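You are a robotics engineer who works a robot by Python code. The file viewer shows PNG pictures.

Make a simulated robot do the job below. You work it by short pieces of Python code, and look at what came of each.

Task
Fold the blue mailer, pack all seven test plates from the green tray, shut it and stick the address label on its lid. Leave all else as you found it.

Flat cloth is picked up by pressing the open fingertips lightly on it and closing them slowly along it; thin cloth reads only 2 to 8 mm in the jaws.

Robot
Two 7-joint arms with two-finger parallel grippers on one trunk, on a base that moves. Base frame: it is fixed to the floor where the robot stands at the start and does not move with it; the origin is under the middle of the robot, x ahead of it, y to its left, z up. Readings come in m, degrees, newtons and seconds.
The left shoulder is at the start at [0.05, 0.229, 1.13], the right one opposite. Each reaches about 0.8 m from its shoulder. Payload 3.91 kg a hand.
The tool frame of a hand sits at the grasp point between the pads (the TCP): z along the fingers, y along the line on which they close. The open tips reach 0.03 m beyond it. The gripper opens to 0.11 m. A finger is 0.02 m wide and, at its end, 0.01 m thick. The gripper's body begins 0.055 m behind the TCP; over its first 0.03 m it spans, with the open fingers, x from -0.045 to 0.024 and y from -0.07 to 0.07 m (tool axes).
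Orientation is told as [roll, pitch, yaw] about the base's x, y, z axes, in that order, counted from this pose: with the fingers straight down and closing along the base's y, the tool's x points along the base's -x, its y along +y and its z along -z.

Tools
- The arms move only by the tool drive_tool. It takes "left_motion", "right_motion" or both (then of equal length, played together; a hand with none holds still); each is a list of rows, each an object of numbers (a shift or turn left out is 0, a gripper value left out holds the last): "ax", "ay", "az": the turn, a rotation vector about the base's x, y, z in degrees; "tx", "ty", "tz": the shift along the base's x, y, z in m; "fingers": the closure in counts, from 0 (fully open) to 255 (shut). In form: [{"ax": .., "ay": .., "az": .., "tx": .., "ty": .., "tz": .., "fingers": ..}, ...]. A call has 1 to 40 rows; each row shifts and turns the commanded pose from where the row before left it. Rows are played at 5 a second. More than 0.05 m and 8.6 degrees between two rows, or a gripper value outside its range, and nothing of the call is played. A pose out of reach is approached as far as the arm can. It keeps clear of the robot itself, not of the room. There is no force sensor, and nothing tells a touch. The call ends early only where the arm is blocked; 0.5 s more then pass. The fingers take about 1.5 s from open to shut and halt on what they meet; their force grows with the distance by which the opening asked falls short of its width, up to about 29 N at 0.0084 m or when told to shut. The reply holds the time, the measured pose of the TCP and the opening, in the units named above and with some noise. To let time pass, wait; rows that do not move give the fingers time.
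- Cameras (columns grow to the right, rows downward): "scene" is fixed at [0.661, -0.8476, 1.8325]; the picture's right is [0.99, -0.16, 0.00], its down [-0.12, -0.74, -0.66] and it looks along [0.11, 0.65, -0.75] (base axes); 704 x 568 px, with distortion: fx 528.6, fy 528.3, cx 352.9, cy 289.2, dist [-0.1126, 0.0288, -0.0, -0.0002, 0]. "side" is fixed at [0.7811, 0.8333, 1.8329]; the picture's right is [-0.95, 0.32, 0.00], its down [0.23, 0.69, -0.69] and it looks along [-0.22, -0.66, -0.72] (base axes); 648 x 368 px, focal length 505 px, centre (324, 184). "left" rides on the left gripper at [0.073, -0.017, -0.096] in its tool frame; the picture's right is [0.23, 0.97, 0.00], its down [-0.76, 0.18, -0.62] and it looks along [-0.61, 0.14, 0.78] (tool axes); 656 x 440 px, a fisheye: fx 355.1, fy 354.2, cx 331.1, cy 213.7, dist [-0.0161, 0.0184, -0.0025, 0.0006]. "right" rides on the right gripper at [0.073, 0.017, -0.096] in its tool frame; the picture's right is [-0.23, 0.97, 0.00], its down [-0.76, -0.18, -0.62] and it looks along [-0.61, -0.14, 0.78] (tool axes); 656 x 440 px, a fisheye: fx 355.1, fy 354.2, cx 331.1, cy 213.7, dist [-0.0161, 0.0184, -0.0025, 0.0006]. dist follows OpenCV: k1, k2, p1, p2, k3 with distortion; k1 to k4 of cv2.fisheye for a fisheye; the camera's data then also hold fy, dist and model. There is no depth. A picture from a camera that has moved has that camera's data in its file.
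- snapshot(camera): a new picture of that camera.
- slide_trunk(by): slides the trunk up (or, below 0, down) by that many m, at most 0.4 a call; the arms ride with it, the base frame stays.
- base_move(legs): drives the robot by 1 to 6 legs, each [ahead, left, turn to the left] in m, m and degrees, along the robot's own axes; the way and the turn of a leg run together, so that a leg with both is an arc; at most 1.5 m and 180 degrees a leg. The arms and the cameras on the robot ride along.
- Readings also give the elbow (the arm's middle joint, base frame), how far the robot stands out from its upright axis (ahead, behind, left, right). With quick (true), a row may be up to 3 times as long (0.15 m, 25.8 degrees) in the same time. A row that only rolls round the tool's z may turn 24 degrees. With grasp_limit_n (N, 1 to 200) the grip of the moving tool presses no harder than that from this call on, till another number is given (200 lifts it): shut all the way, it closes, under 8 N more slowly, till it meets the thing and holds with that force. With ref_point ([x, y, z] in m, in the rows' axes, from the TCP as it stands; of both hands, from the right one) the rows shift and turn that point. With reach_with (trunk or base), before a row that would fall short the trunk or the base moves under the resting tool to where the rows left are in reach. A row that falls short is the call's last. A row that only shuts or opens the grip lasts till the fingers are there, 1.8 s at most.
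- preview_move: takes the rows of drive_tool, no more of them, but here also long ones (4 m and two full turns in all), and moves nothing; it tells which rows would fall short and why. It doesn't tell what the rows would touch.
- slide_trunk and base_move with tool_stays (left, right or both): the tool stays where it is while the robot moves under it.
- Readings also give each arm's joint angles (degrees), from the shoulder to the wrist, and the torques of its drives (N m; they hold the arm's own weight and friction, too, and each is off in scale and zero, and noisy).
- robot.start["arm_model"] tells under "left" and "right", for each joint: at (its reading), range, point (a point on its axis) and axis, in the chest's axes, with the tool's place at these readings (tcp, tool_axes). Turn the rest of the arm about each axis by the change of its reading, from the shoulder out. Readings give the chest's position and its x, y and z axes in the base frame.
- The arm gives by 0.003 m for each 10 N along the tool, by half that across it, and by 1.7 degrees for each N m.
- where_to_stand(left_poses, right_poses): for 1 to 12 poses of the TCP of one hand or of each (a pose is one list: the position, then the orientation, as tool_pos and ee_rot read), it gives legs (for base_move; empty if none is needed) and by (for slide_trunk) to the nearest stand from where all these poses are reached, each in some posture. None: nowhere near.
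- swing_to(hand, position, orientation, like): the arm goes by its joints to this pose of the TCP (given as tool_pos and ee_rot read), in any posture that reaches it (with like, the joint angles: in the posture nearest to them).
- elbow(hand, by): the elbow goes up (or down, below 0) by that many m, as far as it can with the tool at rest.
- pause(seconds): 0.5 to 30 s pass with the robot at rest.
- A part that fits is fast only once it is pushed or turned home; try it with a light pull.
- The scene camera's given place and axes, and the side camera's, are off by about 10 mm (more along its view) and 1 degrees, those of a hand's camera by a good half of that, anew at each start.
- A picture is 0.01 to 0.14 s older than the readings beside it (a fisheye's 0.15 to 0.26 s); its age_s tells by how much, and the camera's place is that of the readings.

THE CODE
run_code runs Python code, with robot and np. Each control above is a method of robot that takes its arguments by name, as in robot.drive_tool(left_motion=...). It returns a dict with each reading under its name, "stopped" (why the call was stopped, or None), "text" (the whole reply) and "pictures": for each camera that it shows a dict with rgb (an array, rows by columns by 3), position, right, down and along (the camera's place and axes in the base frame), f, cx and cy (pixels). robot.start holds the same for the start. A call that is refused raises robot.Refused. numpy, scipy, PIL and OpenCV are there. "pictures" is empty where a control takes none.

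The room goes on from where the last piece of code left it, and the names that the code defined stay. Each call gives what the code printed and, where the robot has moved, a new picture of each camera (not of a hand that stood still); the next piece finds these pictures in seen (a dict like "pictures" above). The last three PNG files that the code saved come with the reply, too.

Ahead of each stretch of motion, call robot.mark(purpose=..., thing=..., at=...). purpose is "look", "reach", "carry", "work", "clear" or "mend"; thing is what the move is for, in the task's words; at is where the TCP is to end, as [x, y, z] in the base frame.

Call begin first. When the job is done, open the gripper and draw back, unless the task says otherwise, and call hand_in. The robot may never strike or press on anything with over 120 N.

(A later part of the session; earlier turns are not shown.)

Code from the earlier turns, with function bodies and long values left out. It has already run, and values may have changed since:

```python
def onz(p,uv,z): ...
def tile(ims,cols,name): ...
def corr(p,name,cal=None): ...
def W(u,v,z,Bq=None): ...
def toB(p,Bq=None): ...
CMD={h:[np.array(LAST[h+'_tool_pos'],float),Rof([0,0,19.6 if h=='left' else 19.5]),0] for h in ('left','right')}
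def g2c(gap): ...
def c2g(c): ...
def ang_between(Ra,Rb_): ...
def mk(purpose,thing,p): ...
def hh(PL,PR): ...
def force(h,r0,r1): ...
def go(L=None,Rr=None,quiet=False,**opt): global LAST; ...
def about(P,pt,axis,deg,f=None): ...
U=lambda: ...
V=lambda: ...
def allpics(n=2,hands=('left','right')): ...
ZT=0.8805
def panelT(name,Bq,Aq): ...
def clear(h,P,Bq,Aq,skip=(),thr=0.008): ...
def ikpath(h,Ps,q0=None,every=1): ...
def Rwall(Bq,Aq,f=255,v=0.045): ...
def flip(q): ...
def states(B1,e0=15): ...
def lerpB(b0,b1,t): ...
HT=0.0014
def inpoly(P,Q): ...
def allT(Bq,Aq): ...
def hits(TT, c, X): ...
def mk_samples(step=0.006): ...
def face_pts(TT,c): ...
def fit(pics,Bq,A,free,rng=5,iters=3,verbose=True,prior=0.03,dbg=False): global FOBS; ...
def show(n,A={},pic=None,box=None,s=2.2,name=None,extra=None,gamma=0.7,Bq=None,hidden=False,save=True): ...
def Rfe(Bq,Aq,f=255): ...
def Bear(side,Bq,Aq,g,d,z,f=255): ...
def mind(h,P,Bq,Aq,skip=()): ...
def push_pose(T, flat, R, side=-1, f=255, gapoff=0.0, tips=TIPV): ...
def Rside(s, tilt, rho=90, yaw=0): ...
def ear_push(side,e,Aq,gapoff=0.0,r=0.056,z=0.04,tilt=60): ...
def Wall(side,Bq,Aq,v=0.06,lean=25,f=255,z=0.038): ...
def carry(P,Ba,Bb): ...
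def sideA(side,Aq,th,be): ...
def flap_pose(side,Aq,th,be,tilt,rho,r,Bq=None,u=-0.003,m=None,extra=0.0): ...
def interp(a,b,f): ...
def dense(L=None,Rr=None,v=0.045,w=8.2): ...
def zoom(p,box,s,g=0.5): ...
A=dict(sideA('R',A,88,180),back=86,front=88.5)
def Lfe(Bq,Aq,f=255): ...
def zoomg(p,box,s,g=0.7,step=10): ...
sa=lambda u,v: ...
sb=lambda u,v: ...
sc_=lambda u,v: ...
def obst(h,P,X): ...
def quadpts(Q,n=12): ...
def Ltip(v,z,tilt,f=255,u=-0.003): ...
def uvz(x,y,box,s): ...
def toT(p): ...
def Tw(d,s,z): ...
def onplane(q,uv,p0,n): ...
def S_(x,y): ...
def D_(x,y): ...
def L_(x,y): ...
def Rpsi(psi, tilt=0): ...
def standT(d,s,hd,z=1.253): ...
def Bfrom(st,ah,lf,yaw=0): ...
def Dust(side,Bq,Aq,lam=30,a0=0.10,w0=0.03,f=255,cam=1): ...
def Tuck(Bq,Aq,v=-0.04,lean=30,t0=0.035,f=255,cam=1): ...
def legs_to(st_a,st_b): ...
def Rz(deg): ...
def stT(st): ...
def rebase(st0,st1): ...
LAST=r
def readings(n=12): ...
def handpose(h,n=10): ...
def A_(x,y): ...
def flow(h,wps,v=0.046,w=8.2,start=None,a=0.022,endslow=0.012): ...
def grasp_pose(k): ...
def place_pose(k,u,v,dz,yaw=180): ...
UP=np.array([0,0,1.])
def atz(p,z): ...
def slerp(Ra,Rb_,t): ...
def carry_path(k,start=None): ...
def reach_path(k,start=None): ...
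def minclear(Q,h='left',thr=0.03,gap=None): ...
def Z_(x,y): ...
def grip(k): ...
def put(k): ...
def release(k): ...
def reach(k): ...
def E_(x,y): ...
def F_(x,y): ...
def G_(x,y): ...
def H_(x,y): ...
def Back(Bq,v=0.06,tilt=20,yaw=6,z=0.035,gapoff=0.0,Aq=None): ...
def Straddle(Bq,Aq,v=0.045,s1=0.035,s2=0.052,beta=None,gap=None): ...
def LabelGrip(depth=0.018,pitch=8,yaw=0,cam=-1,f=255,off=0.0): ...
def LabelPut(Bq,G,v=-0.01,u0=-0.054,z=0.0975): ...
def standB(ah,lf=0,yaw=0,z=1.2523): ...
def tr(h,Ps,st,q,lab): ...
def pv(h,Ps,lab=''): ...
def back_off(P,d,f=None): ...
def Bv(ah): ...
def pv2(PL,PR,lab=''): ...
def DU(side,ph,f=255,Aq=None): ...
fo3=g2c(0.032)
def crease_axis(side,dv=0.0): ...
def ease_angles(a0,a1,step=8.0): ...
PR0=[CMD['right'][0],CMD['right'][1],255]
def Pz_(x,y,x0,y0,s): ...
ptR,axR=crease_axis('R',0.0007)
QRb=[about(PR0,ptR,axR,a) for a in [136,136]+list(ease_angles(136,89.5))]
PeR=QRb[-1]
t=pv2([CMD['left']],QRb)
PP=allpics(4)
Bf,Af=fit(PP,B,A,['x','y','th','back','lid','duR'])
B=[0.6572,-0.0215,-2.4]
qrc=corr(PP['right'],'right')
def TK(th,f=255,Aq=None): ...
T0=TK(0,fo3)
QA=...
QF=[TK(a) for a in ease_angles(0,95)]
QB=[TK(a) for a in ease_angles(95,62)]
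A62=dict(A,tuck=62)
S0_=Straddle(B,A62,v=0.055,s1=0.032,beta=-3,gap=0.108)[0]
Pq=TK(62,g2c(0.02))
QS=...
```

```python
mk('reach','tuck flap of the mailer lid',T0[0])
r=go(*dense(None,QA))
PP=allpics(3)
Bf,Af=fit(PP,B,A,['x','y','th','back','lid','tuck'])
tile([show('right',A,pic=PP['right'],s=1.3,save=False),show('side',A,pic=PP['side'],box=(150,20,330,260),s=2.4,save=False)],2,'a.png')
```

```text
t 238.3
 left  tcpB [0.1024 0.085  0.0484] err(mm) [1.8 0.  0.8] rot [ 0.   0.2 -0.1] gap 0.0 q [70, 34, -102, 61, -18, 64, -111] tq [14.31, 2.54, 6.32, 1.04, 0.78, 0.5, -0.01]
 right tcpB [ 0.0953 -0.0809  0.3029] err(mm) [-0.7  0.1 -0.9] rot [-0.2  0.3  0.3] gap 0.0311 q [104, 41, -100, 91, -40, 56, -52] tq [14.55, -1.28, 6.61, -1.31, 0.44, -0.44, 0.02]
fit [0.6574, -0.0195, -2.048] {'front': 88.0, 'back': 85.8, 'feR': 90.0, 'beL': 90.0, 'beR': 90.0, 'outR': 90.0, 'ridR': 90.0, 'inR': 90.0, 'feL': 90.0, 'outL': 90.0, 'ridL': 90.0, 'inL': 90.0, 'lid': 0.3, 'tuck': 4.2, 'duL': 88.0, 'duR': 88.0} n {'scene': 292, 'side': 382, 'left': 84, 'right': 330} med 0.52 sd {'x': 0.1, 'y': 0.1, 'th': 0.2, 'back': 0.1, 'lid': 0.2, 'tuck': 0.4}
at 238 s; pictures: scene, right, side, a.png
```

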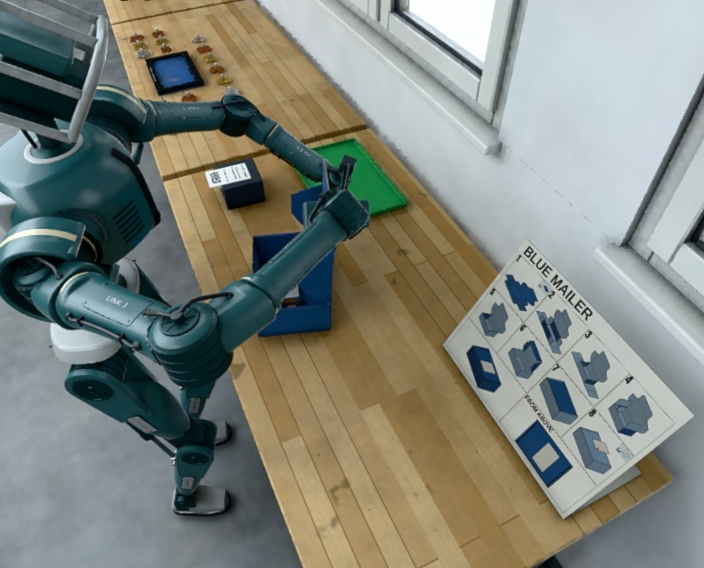

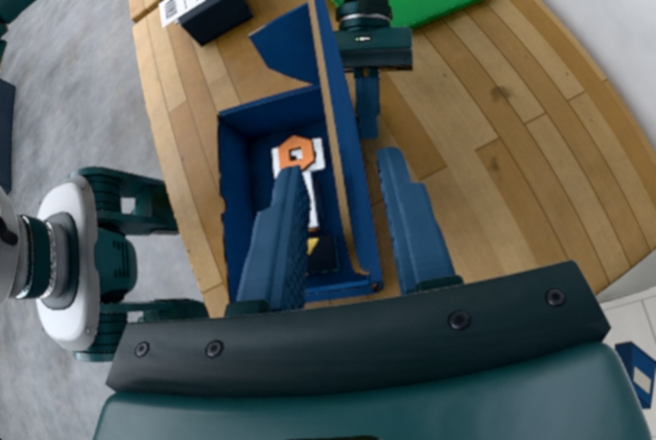

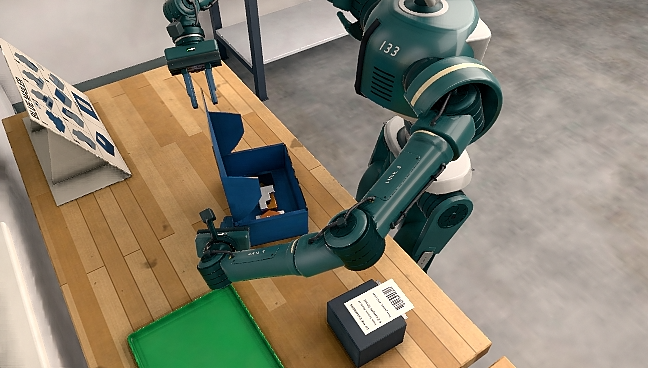

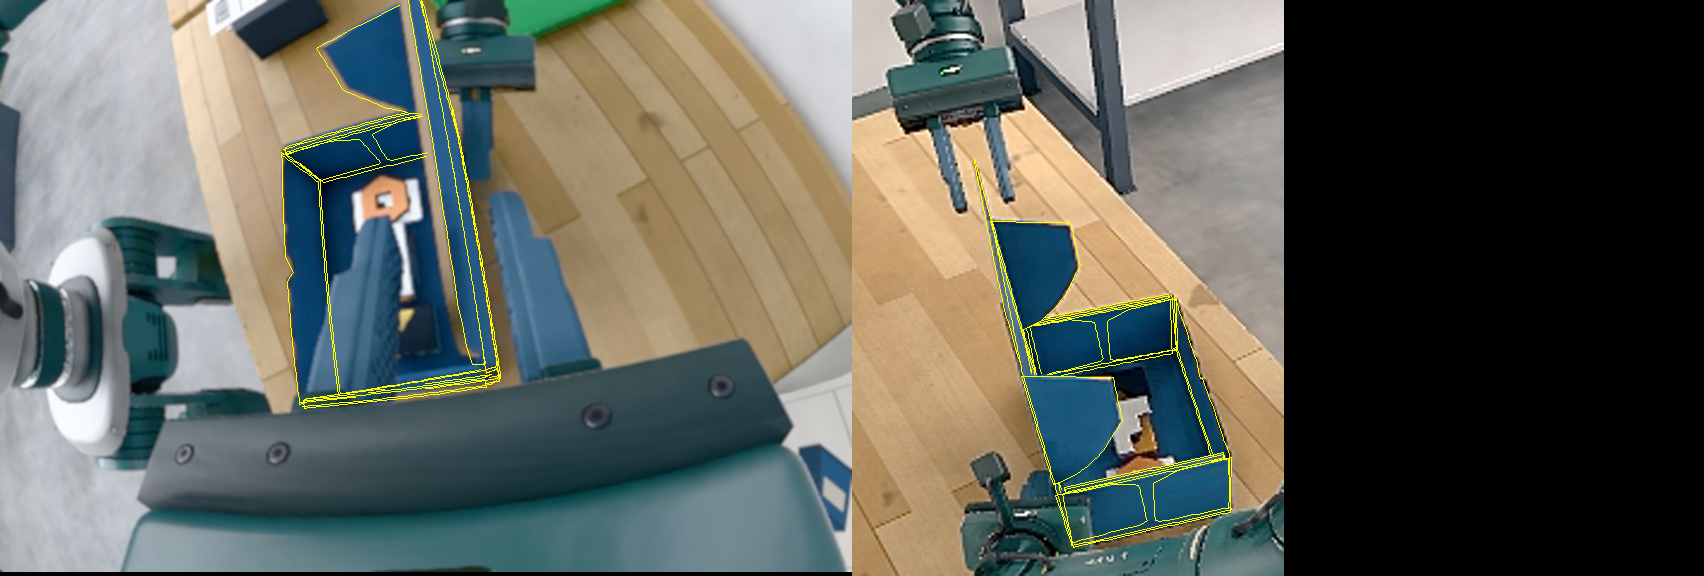

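```python
Tl=panelT('lid',B,A); ptT=(Tl@np.array([0.313-0.0005,0,0,1]))[:3]; axT=-V()
PT0=[CMD['right'][0],CMD['right'][1],255]
print(toB(about(PT0,ptT,axT,95)[0]).round(4),toB(TK(95)[0]).round(4))
QF=[about(PT0,ptT,axT,a) for a in ease_angles(0,95)]
t=pv2([CMD['left']],QF); assert t.startswith('every')
mk('work','tuck flap of the mailer lid',QF[-1][0])
r0=go(None,[PT0],quiet=True); print(r0['right_finger_gap'])
assert 0.0015<r0['right_finger_gap']<0.004
r=go(None,QF)
print(force('left',r0,r))
PP=allpics(3); A['tuck']=95
Bf,Af=fit(PP,B,A,['x','y','th','back','lid','tuck'])
tile([show('scene',A,pic=PP['scene'],box=(230,150,380,350),s=3.6,save=False),show('side',A,pic=PP['side'],box=(170,60,340,260),s=3.6,save=False)],2,'a.png')
```

```text
[ 0.0227 -0.081   0.2316] [ 0.0232 -0.081   0.2321]
 13 every row is in reach
0.0021
t 242.5
 left  tcpB [0.1021 0.085  0.0488] err(mm) [1.5 0.  1.2] rot [ 0.   0.2 -0.1] gap 0.0 q [70, 35, -102, 61, -18, 64, -111] tq [13.9, 2.17, 6.28, 0.87, 0.77, 0.5, -0.01]
 right tcpB [ 0.0214 -0.0803  0.2322] err(mm) [-1.3  0.7  0.6] rot [ 0.  -0.5  0.4] gap 0.0021 q [19, 47, -42, 132, -165, 17, -59] tq [7.11, 3.17, 3.33, 2.76, -0.05, -0.24, -0.08]
[0.1 0.3 0.3]
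fit [0.6591, -0.0193, -1.4029] {'front': 88.0, 'back': 85.6, 'feR': 90.0, 'beL': 90.0, 'beR': 90.0, 'outR': 90.0, 'ridR': 90.0, 'inR': 90.0, 'feL': 90.0, 'outL': 90.0, 'ridL': 90.0, 'inL': 90.0, 'lid': 4.2, 'tuck': 90.3, 'duL': 88.0, 'duR': 88.0} n {'scene': 304, 'side': 359, 'left': 83, 'right': 46} med 0.48 sd {'x': 0.1, 'y': 0.2, 'th': 0.2, 'back': 0.2, 'lid': 0.3, 'tuck': 1.0}
at 242 s; pictures: scene, right, side, a.png
```

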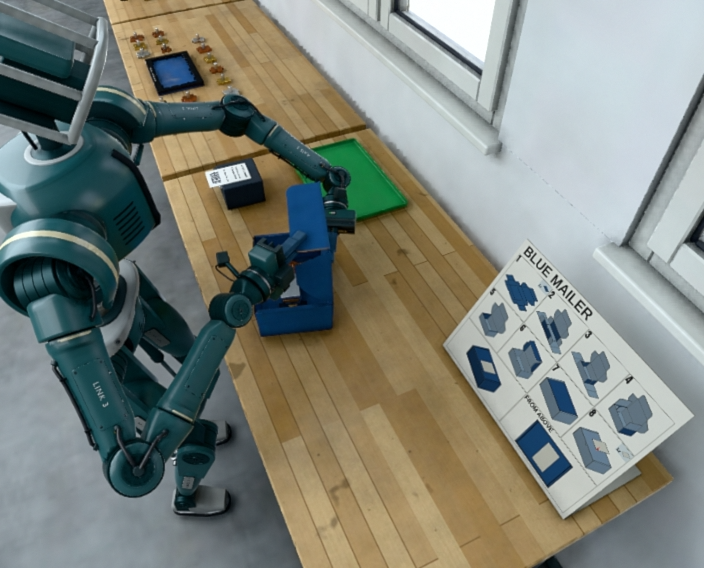

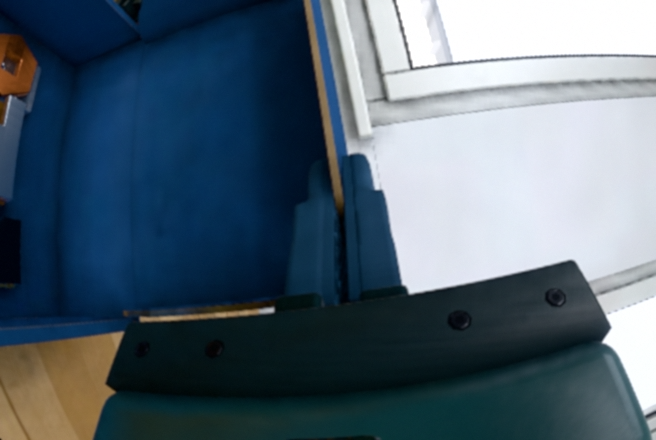

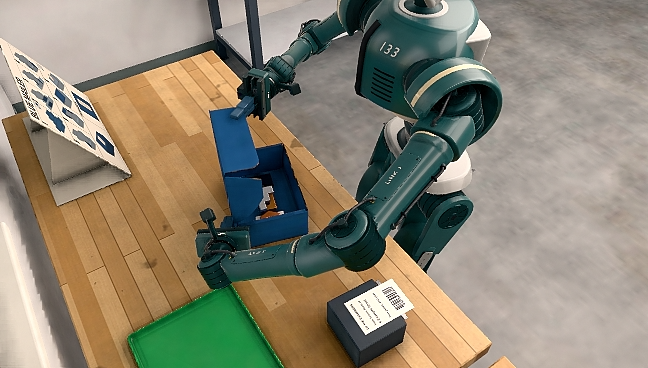

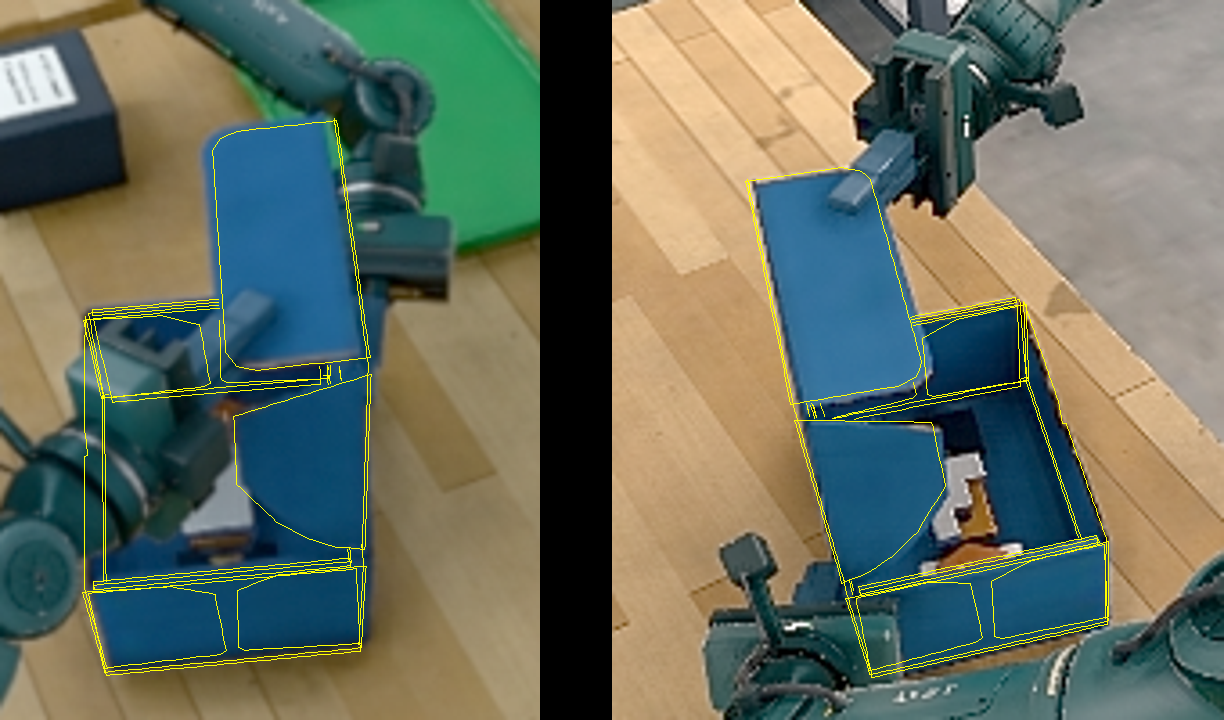

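```python
B=[0.6588,-0.0198,-1.5]; A.update(back=86,lid=1.8,tuck=60)
QB=[about(PT0,ptT,axT,a) for a in ease_angles(95,62)]
Pq=[QB[-1][0],QB[-1][1],g2c(0.018)]
S0_=Straddle(B,A,v=0.055,s1=0.032,beta=-3,gap=0.108)[0]; S0_[0]=S0_[0]+U()*0.005
QS=flow('right',[(Pq[0]+UP*0.003+V()*0.008,slerp(Pq[1],S0_[1],0.12),g2c(0.052),0.01),(S0_[0]+UP*0.064+U()*0.008,slerp(Pq[1],S0_[1],0.95),g2c(0.109),0.03),(S0_[0],S0_[1],g2c(0.109))],start=Pq)
for p in QS: print(toB(p[0]).round(3),round(c2g(p[2]),3),clear('right',p,B,A,thr=0.012),hh(CMD['left'],p))
t=pv2([CMD['left']],QB+[Pq]+QS); assert t.startswith('every')
mk('work','tuck flap of the mailer lid',Pq[0])
r=go(None,QB+[Pq],quiet=True)
mk('reach','lid of the blue mailer',S0_[0])
r=go(*dense(None,QS))
PP=allpics(3)
Bf,Af=fit(PP,B,A,['x','y','th','back','lid','tuck'])
tile([show('scene',Af,Bq=Bf,pic=PP['scene'],box=(230,130,380,350),s=3.3,save=False),show('side',Af,Bq=Bf,pic=PP['side'],box=(170,40,340,260),s=3.3,save=False),show('right',Af,Bq=Bf,pic=PP['right'],s=1.1,save=False)],3,'a.png')
```

```text
[ 0.03  -0.08   0.271] 0.031 ['tuck/f+:12'] ('f-', 0.202)
[ 0.031 -0.071  0.274] 0.051 [] ('f-', 0.197)
[ 0.033 -0.057  0.277] 0.06 [] ('f-', 0.188)
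[ 0.035 -0.041  0.28 ] 0.067 [] ('f+', 0.176)
[ 0.038 -0.026  0.283] 0.074 [] ('f+', 0.164)
[ 0.041 -0.01   0.286] 0.081 [] ('f+', 0.152)
[0.043 0.005 0.289] 0.087 [] ('f+', 0.14)
[0.046 0.021 0.292] 0.094 [] ('f+', 0.129)
[0.048 0.036 0.294] 0.101 [] ('f+', 0.118)
[0.05  0.049 0.289] 0.107 [] ('f+', 0.103)
[0.048 0.055 0.266] 0.109 ['lid/f+:9', 'tuck/f+:9'] ('f+', 0.079)
[0.045 0.055 0.246] 0.109 ['lid/f+:7', 'lid/w+:8', 'tuck/f+:7', 'tuck/w+:8'] ('f+', 0.066)
[0.044 0.055 0.235] 0.109 ['lid/f+:5', 'lid/w+:6', 'tuck/f+:6', 'tuck/w+:6'] ('f+', 0.061)
 20 every row is in reach
t 247.2
 left  tcpB [0.1011 0.0817 0.047 ] err(mm) [ 0.7  0.1 -0.6] rot [-0.   0.3 -0.2] gap 0.0 q [70, 34, -102, 61, -18, 64, -111] tq [14.91, 2.58, 6.33, 1.41, 0.79, 0.43, 0.03]
 right tcpB [0.0429 0.0562 0.2359] err(mm) [-0.9  1.2  0.5] rot [-0.2  0.1 -0.1] gap 0.1069 q [91, -2, -80, 74, -89, 101, -14] tq [15.2, 0.32, 5.96, 0.0, 0.02, 0.01, 0.02]
fit [0.6598, -0.0192, -1.3716] {'front': 88.0, 'back': 85.4, 'feR': 90.0, 'beL': 90.0, 'beR': 90.0, 'outR': 90.0, 'ridR': 90.0, 'inR': 90.0, 'feL': 90.0, 'outL': 90.0, 'ridL': 90.0, 'inL': 90.0, 'lid': 1.8, 'tuck': 56.5, 'duL': 88.0, 'duR': 88.0} n {'scene': 263, 'side': 276, 'left': 82, 'right': 120} med 0.67 sd {'x': 0.1, 'y': 0.1, 'th': 0.2, 'back': 0.3, 'lid': 0.4, 'tuck': 1.1}
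at 247 s; pictures: scene, right, side
```

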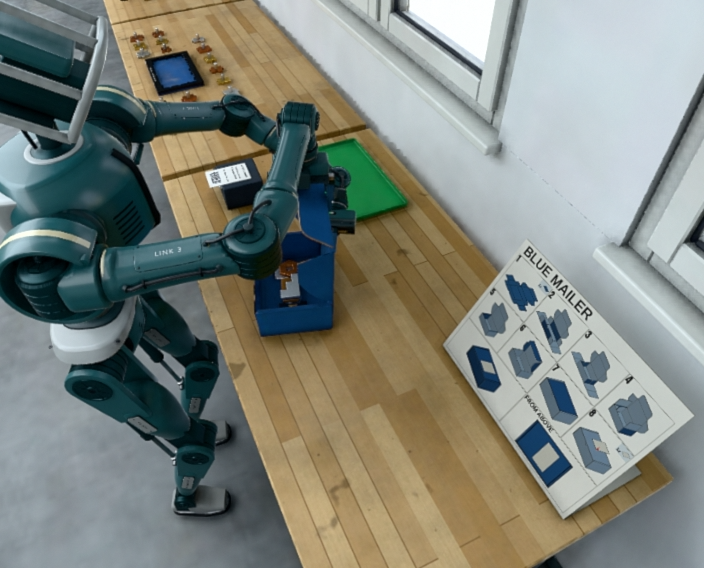

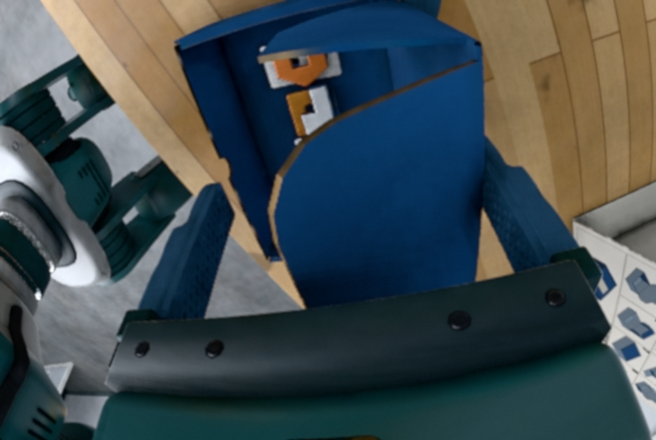

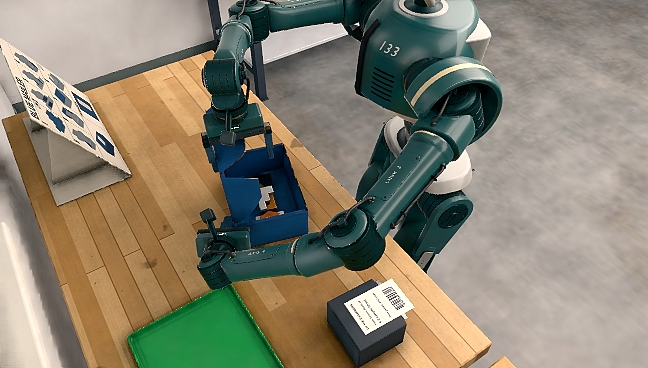

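```python
a1=show('scene',Af,Bq=Bf,pic=PP['scene'],box=(230,130,380,350),s=3.3,save=False); a2=show('side',Af,Bq=Bf,pic=PP['side'],box=(170,40,340,260),s=3.3,save=False)
tile([a1,a2],2,'c.png')
show('right',Af,Bq=Bf,pic=PP['right'],s=2,name='d.png')
```

```text
at 247 s; pictures: c.png, d.png
```

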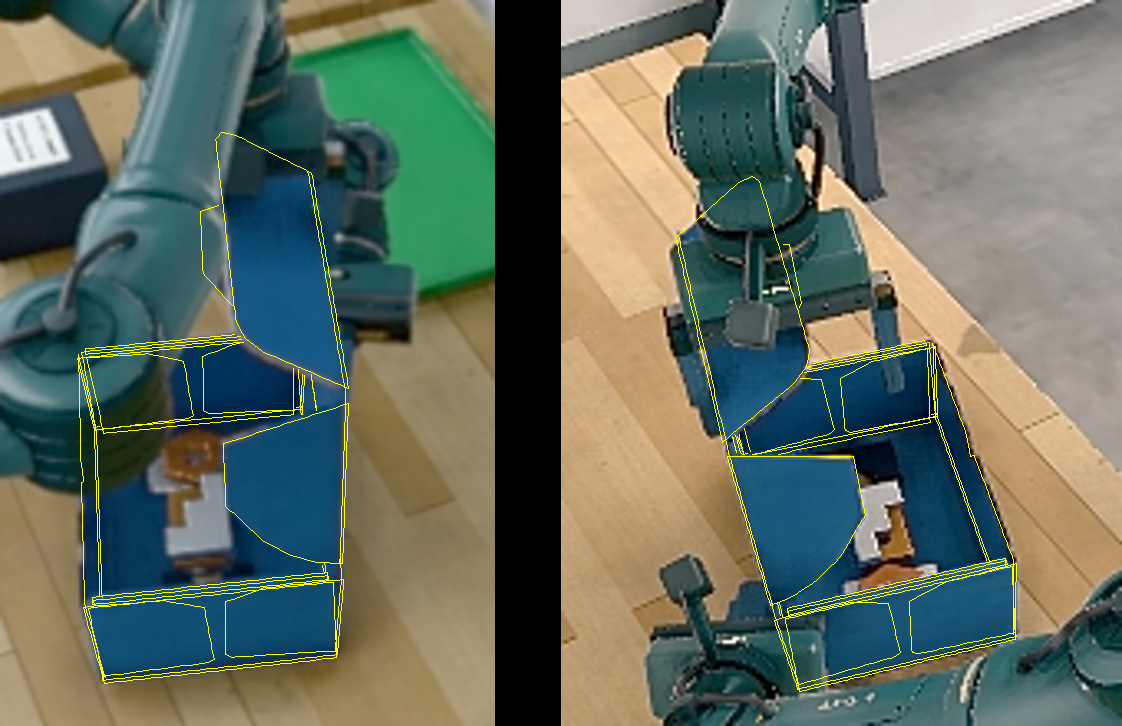

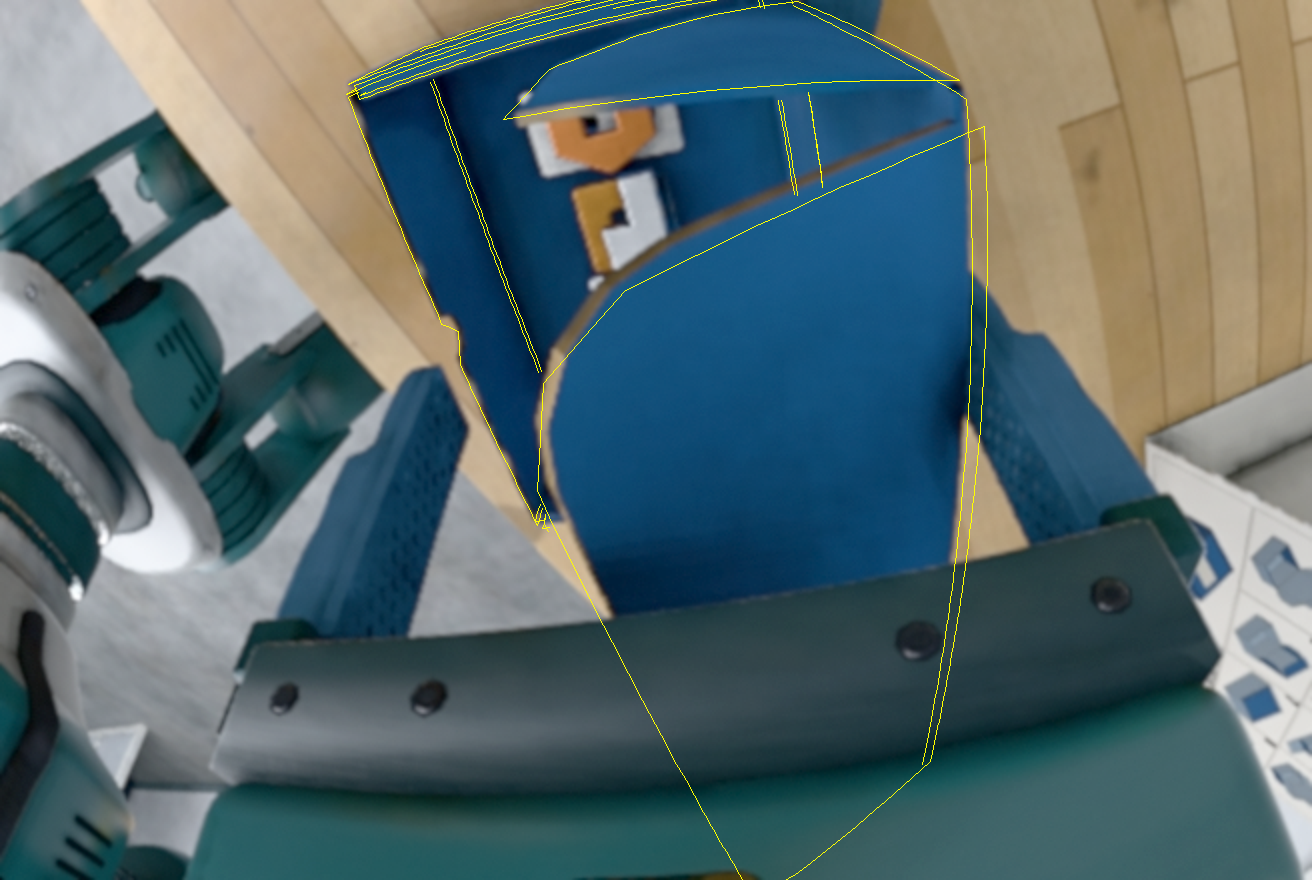

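```python
B=[0.6594,-0.0195,-1.42]; A.update(back=85.7,lid=1.8,tuck=57.5)
def AL(al,th,back): return dict(A,back=back,lid=180-back-al,tuck=th)
def SA(al,th,back,beta=None,gap=None,s1=0.032,s2=0.052,v=0.055): return Straddle(B,AL(al,th,back),v=v,s1=s1,s2=s2,beta=beta,gap=gap)
als=[92,87,80.5,73.5,66.5,60,55,52]
Q1=[SA(a,57.5,np.interp(a,[52,92],[87.5,85.7]),beta=np.interp(a,[52,92],[-9,-3]),gap=0.109)[0] for a in als]
for a,p in zip(als,Q1): print(a,toB(p[0]).round(4),clear('right',p,B,AL(a,57.5,np.interp(a,[52,92],[87.5,85.7])),thr=0.015))
t=pv2([CMD['left']],Q1); assert t.startswith('every')
mk('work','lid of the blue mailer',Q1[-1][0])
r0=LAST; r=go(None,Q1); print(force('right',r0,r))
A=AL(52,57.5,87.5)
PP=allpics(3)
Bf,Af=fit(PP,B,A,['x','y','th','back','lid','tuck'])
tile([show('scene',Af,Bq=Bf,pic=PP['scene'],box=(230,170,380,350),s=4,save=False),show('side',Af,Bq=Bf,pic=PP['side'],box=(170,80,340,260),s=4,save=False)],2,'a.png')
zoom(PP['left'],(330,60,656,330),3.5,0.45).save('b.png')
```

```text
92 [0.0383 0.055  0.2355] ['lid/f+:0', 'lid/w+:0', 'tuck/f+:1', 'tuck/w+:1', 'tuck/body:12', 'tuck/motor:12']
87 [0.0279 0.055  0.2362] ['lid/f+:0', 'lid/w+:3', 'tuck/f+:4', 'tuck/w+:4']
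80.5 [0.0145 0.055  0.2358] ['lid/f+:0', 'lid/w+:6', 'tuck/f+:8', 'tuck/w+:8']
73.5 [0.0003 0.055  0.2336] ['lid/f+:0', 'lid/w+:9', 'tuck/f+:12', 'tuck/w+:12']
66.5 [-0.0134  0.055   0.2297] ['lid/f+:0', 'lid/w+:13', 'tuck/f-:14', 'tuck/w-:14']
60 [-0.0254  0.055   0.2246] ['lid/f+:0', 'tuck/f-:11', 'tuck/w-:13']
55 [-0.0342  0.055   0.2197] ['lid/f+:0', 'tuck/f-:9']
52 [-0.0392  0.055   0.2164] ['lid/f+:0', 'tuck/f-:9']
 8 every row is in reach
t 249.1
 left  tcpB [0.101  0.0813 0.0473] err(mm) [ 1.1  0.2 -0.3] rot [-0.1  0.2 -0.1] gap 0.0 q [70, 34, -102, 61, -18, 64, -111] tq [14.45, 2.8, 6.27, 1.11, 0.77, 0.47, 0.01]
 right tcpB [-0.0397  0.0552  0.2167] err(mm) [-0.5  0.2  0.3] rot [ 0.1 -0.5 -0.3] gap 0.1073 q [89, 1, -82, 90, -83, 99, -1] tq [13.19, -0.12, 5.73, 0.54, 0.63, 0.23, 0.09]
[3.  0.9 1.4]
fit [0.6594, -0.0193, -1.0632] {'front': 88.0, 'back': 90.5, 'feR': 90.0, 'beL': 90.0, 'beR': 90.0, 'outR': 90.0, 'ridR': 90.0, 'inR': 90.0, 'feL': 90.0, 'outL': 90.0, 'ridL': 90.0, 'inL': 90.0, 'lid': 36.0, 'tuck': 55.4, 'duL': 88.0, 'duR': 88.0} n {'scene': 286, 'side': 304, 'left': 83, 'right': 64} med 0.54 sd {'x': 0.1, 'y': 0.2, 'th': 0.3, 'back': 0.2, 'lid': 0.4, 'tuck': 0.4}
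at 249 s; pictures: scene, right, side, a.png, b.png
```

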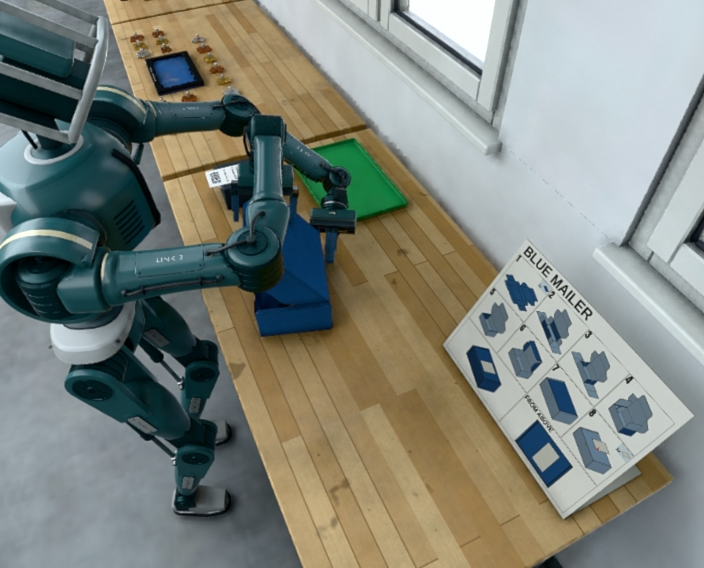

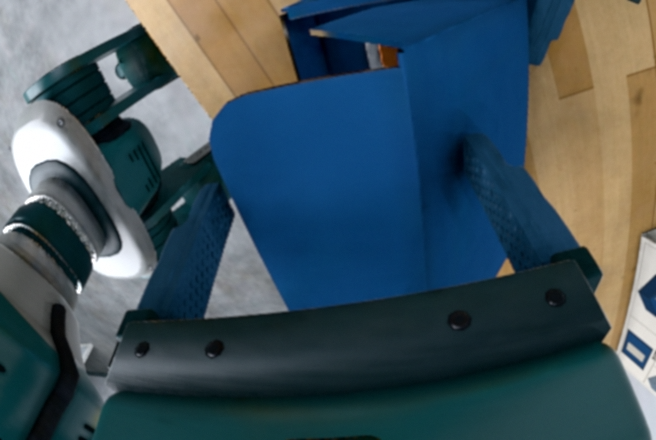

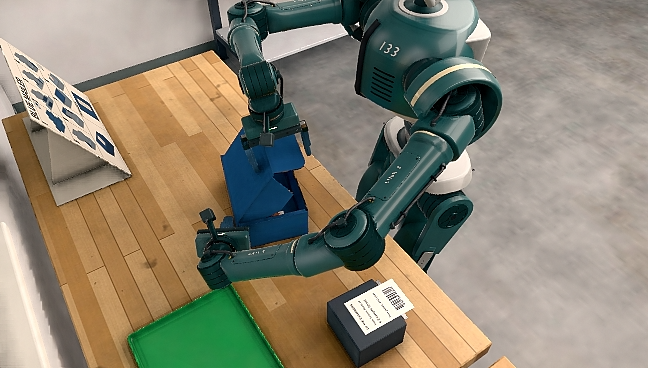

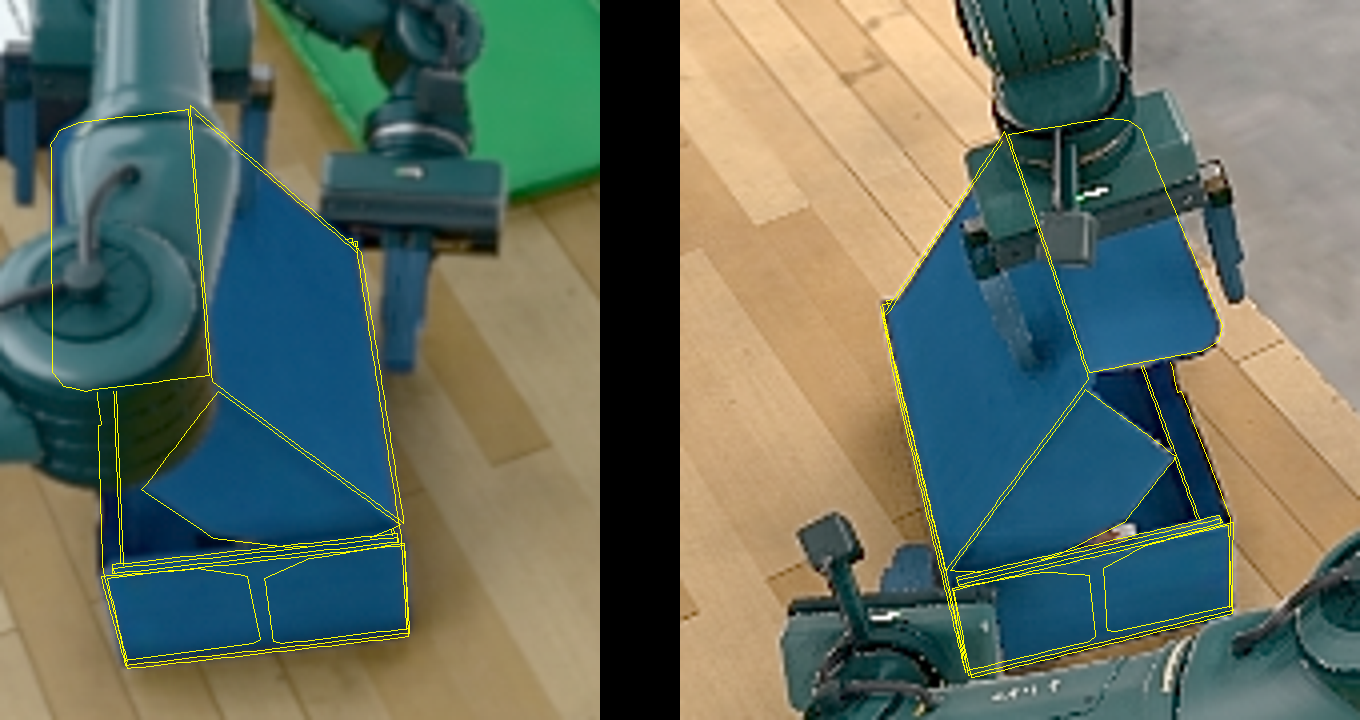

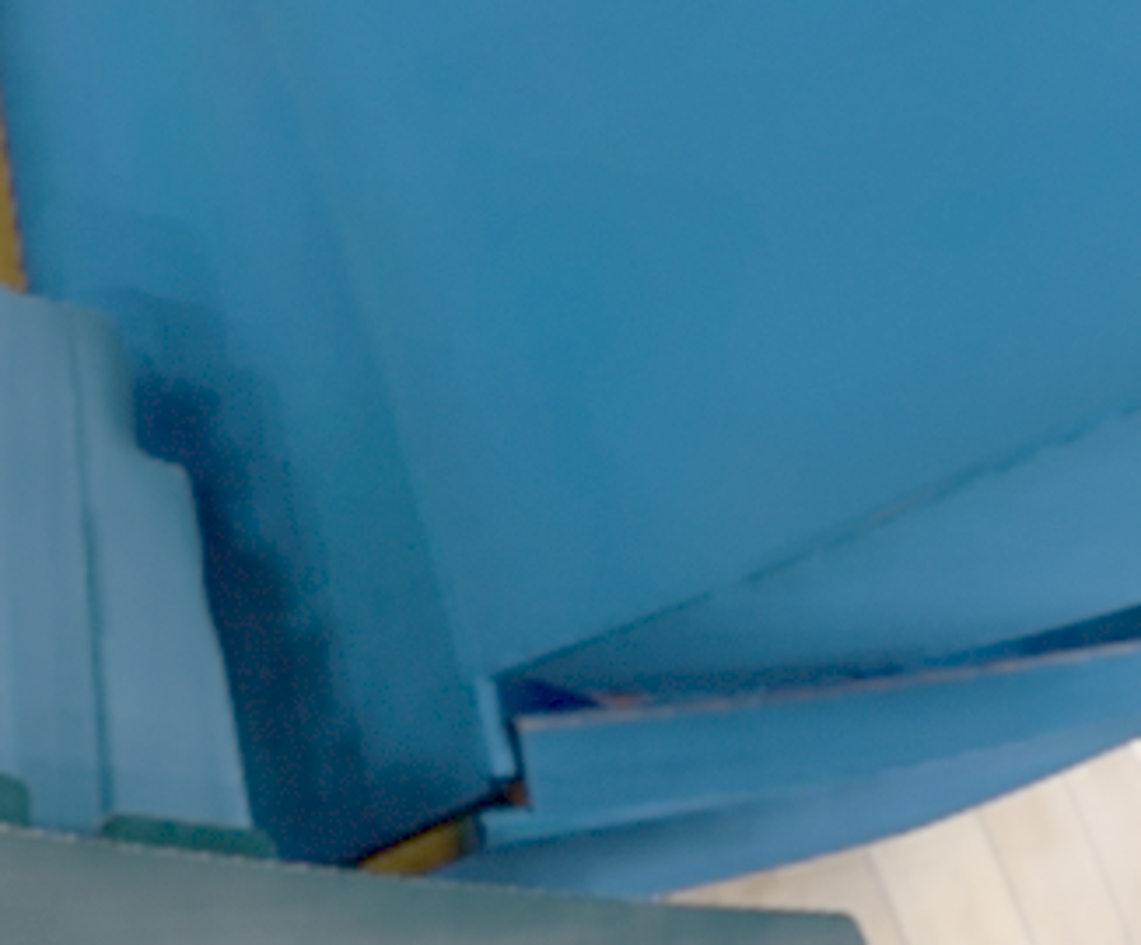

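```python
B=[0.6594,-0.0194,-1.25]; A=AL(53.5,55.5,90.3)
pR,RR_=CMD['right'][0],CMD['right'][1]; tipr=pR+RR_[:,2]*0.03+RR_[:,1]*np.sign(RR_[:,1]@U())*0.1073/2
loc=np.linalg.inv(panelT('lid',B,A))@np.r_[tipr,1]; print('rear tip on lid',(0.313-loc[0]).round(4),loc[2].round(4))
S1=0.034
seq=[(50,55.5,-9.5,0.109),(46,55.5,-10.5,0.109),(42.5,55.5,-11,0.109),(42,55.5,-11,0.097),(42,55.5,-10,0.086),(42,56,None,None),(41.5,62,None,None),(40.8,68.5,None,None),(40,75,None,None),(39,81.5,None,None),(37.8,88,None,None),(36.5,93,None,None),(35.8,95,None,None)]
Q2=[]
for al,th,be,g in seq:
    P,b_,g_=SA(al,th,90.3,be,g,s1=S1,s2=0.053); Q2.append(P); a=AL(al,th,90.3)
    E=toB((panelT('tuck',B,a)@np.array([0.3895,0.055,-HT,1]))[:3])
    print(al,th,round(b_,1),round(g_,4),toB(P[0]).round(4),'edge',E.round(4),clear('right',P,B,a,thr=0.008))
print(max(ang_between(a[1],b[1]) for a,b in zip([CMD['right']]+Q2,Q2)))
t=pv2([CMD['left']],Q2)
```

```text
rear tip on lid 0.0339 -0.0009
50 55.5 -9.5 0.109 [-0.0448  0.055   0.2128] edge [-0.0952  0.055   0.1934] ['lid/f+:1', 'tuck/f-:7']
46 55.5 -10.5 0.109 [-0.0504  0.055   0.2081] edge [-0.1025  0.055   0.181 ] ['lid/f+:1']
42.5 55.5 -11 0.109 [-0.0551  0.055   0.2034] edge [-0.1082  0.055   0.1697] ['lid/f+:1']
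42 55.5 -11 0.097 [-0.0499  0.055   0.2015] edge [-0.109  0.055  0.168] ['lid/f+:1']
42 55.5 -10 0.086 [-0.0452  0.055   0.1998] edge [-0.109  0.055  0.168] ['lid/f+:0', 'tuck/f-:6']
42 56 -7.5 0.0786 [-0.0431  0.055   0.1977] edge [-0.1088  0.055   0.1674] ['lid/f+:0', 'tuck/f-:0']
41.5 62 -3.2 0.0766 [-0.0454  0.055   0.1941] edge [-0.1073  0.055   0.1581] ['lid/f+:1', 'tuck/f-:0']
40.8 68.5 1.7 0.0743 [-0.0477  0.055   0.1899] edge [-0.1047  0.055   0.1478] ['lid/f+:1', 'tuck/f-:0']
40 75 6.8 0.0717 [-0.0499  0.055   0.1853] edge [-0.1012  0.055   0.1378] ['lid/f+:1', 'tuck/f-:0']
39 81.5 12.1 0.0689 [-0.0521  0.055   0.1803] edge [-0.0968  0.055   0.1278] ['lid/f+:1', 'tuck/f-:0']
37.8 88 17.8 0.0659 [-0.0542  0.055   0.1748] edge [-0.0915  0.055   0.1181] ['lid/f+:1', 'tuck/f-:0']
36.5 93 22.5 0.0634 [-0.0561  0.055   0.1697] edge [-0.0869  0.055   0.1102] ['lid/f+:0', 'tuck/f-:0']
35.8 95 24.7 0.0624 [-0.0571  0.055   0.1672] edge [-0.085   0.055   0.1067] ['lid/f+:1', 'tuck/f-:0']
5.633939201727138
 13 every row is in reach
at 249 s; pictures: scene, side
```

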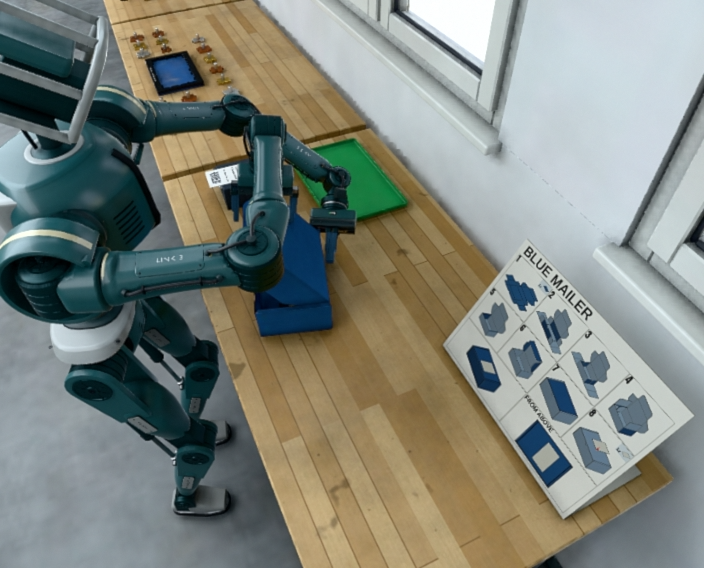

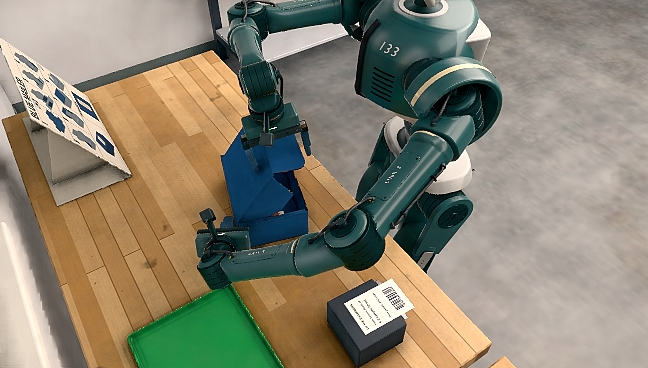

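```python
from scipy.optimize import brentq
def alpha_of(th): return np.interp(th,[55,62,75,88,95,101,106],[42,41.5,40,37.8,36.0,34.3,33])
def gcmd(th): return SA(alpha_of(th),th,90.3,s1=S1,s2=0.053)[2]-0.0017*(th-55)/48
Q2=[SA(al,th,90.3,be,g,s1=S1,s2=0.053)[0] for al,th,be,g in seq[:5]]
c0=g2c(gcmd(56)); ths=[]
for k in range(7):
    c=c0+8*k
    th=brentq(lambda t:gcmd(t)-c2g(c),45,125); ths.append((th,c))
    a=AL(alpha_of(th),th,90.3); E=toB((panelT('tuck',B,a)@np.array([0.3895,0.055,-HT,1]))[:3])
    print(c,round(c2g(c),4),round(th,1),round(alpha_of(th),1),round(SA(alpha_of(th),th,90.3,s1=S1,s2=0.053)[1],1),E.round(4))
```

```text
73 0.0785 56.3 41.9 -7.2 [-0.1089  0.055   0.1668]
81 0.0751 65.4 41.1 -0.6 [-0.1061  0.055   0.1526]
89 0.0716 73.5 40.2 5.7 [-0.1021  0.055   0.1399]
97 0.0682 81.0 39.0 11.8 [-0.0972  0.055   0.1283]
105 0.0647 88.0 37.8 17.7 [-0.0915  0.055   0.1181]
113 0.0613 94.6 36.1 24.0 [-0.0854  0.055   0.1079]
121 0.0578 100.8 34.3 30.3 [-0.0786  0.055   0.099 ]
at 249 s; pictures: none, as the robot has not moved
```

```python
def SQ(th,c,al=None,back=90.3):
    P=SA(alpha_of(th) if al is None else al,th,back,s1=S1,s2=0.053)[0]; P[2]=c; return P
Q2=[SA(al,th,90.3,be,g,s1=S1,s2=0.053)[0] for al,th,be,g in seq[:5]]+[SQ(th,c) for th,c in ths[:5]]
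print([p[2] for p in Q2],max(ang_between(a[1],b[1]) for a,b in zip([CMD['right']]+Q2,Q2)))
mk('work','tuck flap of the mailer lid',Q2[-1][0])
r=go(None,Q2); print(force('right',r0,r))
A=AL(37.8,88,90.3)
PP=allpics(3)
Bf,Af=fit(PP,B,A,['x','y','th','back','lid','tuck','front'])
tile([show('scene',A,pic=PP['scene'],box=(230,190,380,350),s=4.4,save=False),show('side',A,pic=PP['side'],box=(190,100,340,260),s=4.4,save=False)],2,'c.png')
show('right',A,pic=PP['right'],s=2,name='d.png')
```

```text
[2, 2, 2, 30, 56, 73, 81, 89, 97, 105] 6.640083613647001
t 251.7
 left  tcpB [0.101  0.081  0.0474] err(mm) [ 0.8  0.3 -0.2] rot [ 0.1  0.1 -0. ] gap 0.0 q [70, 34, -102, 61, -18, 64, -111] tq [14.47, 2.87, 6.3, 1.19, 0.79, 0.47, 0.0]
 right tcpB [-0.0568  0.0543  0.1756] err(mm) [-2.6 -0.7  0.8] rot [0.1 0.1 0.1] gap 0.0651 q [91, 1, -92, 108, -106, 92, 17] tq [13.09, 0.97, 5.17, -0.99, -0.79, 0.2, -0.04]
[-4.6 -0.6  4.2]
fit [0.6599, -0.0196, -1.3849] {'front': 87.6, 'back': 90.6, 'feR': 90.0, 'beL': 90.0, 'beR': 90.0, 'outR': 90.0, 'ridR': 90.0, 'inR': 90.0, 'feL': 90.0, 'outL': 90.0, 'ridL': 90.0, 'inL': 90.0, 'lid': 53.6, 'tuck': 84.2, 'duL': 88.0, 'duR': 88.0} n {'scene': 291, 'side': 315, 'left': 83, 'right': 127} med 0.48 sd {'x': 0.1, 'y': 0.2, 'th': 0.2, 'back': 0.2, 'lid': 0.3, 'tuck': 0.2, 'front': 0.2}
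at 252 s; pictures: scene, right, side, c.png, d.png
```

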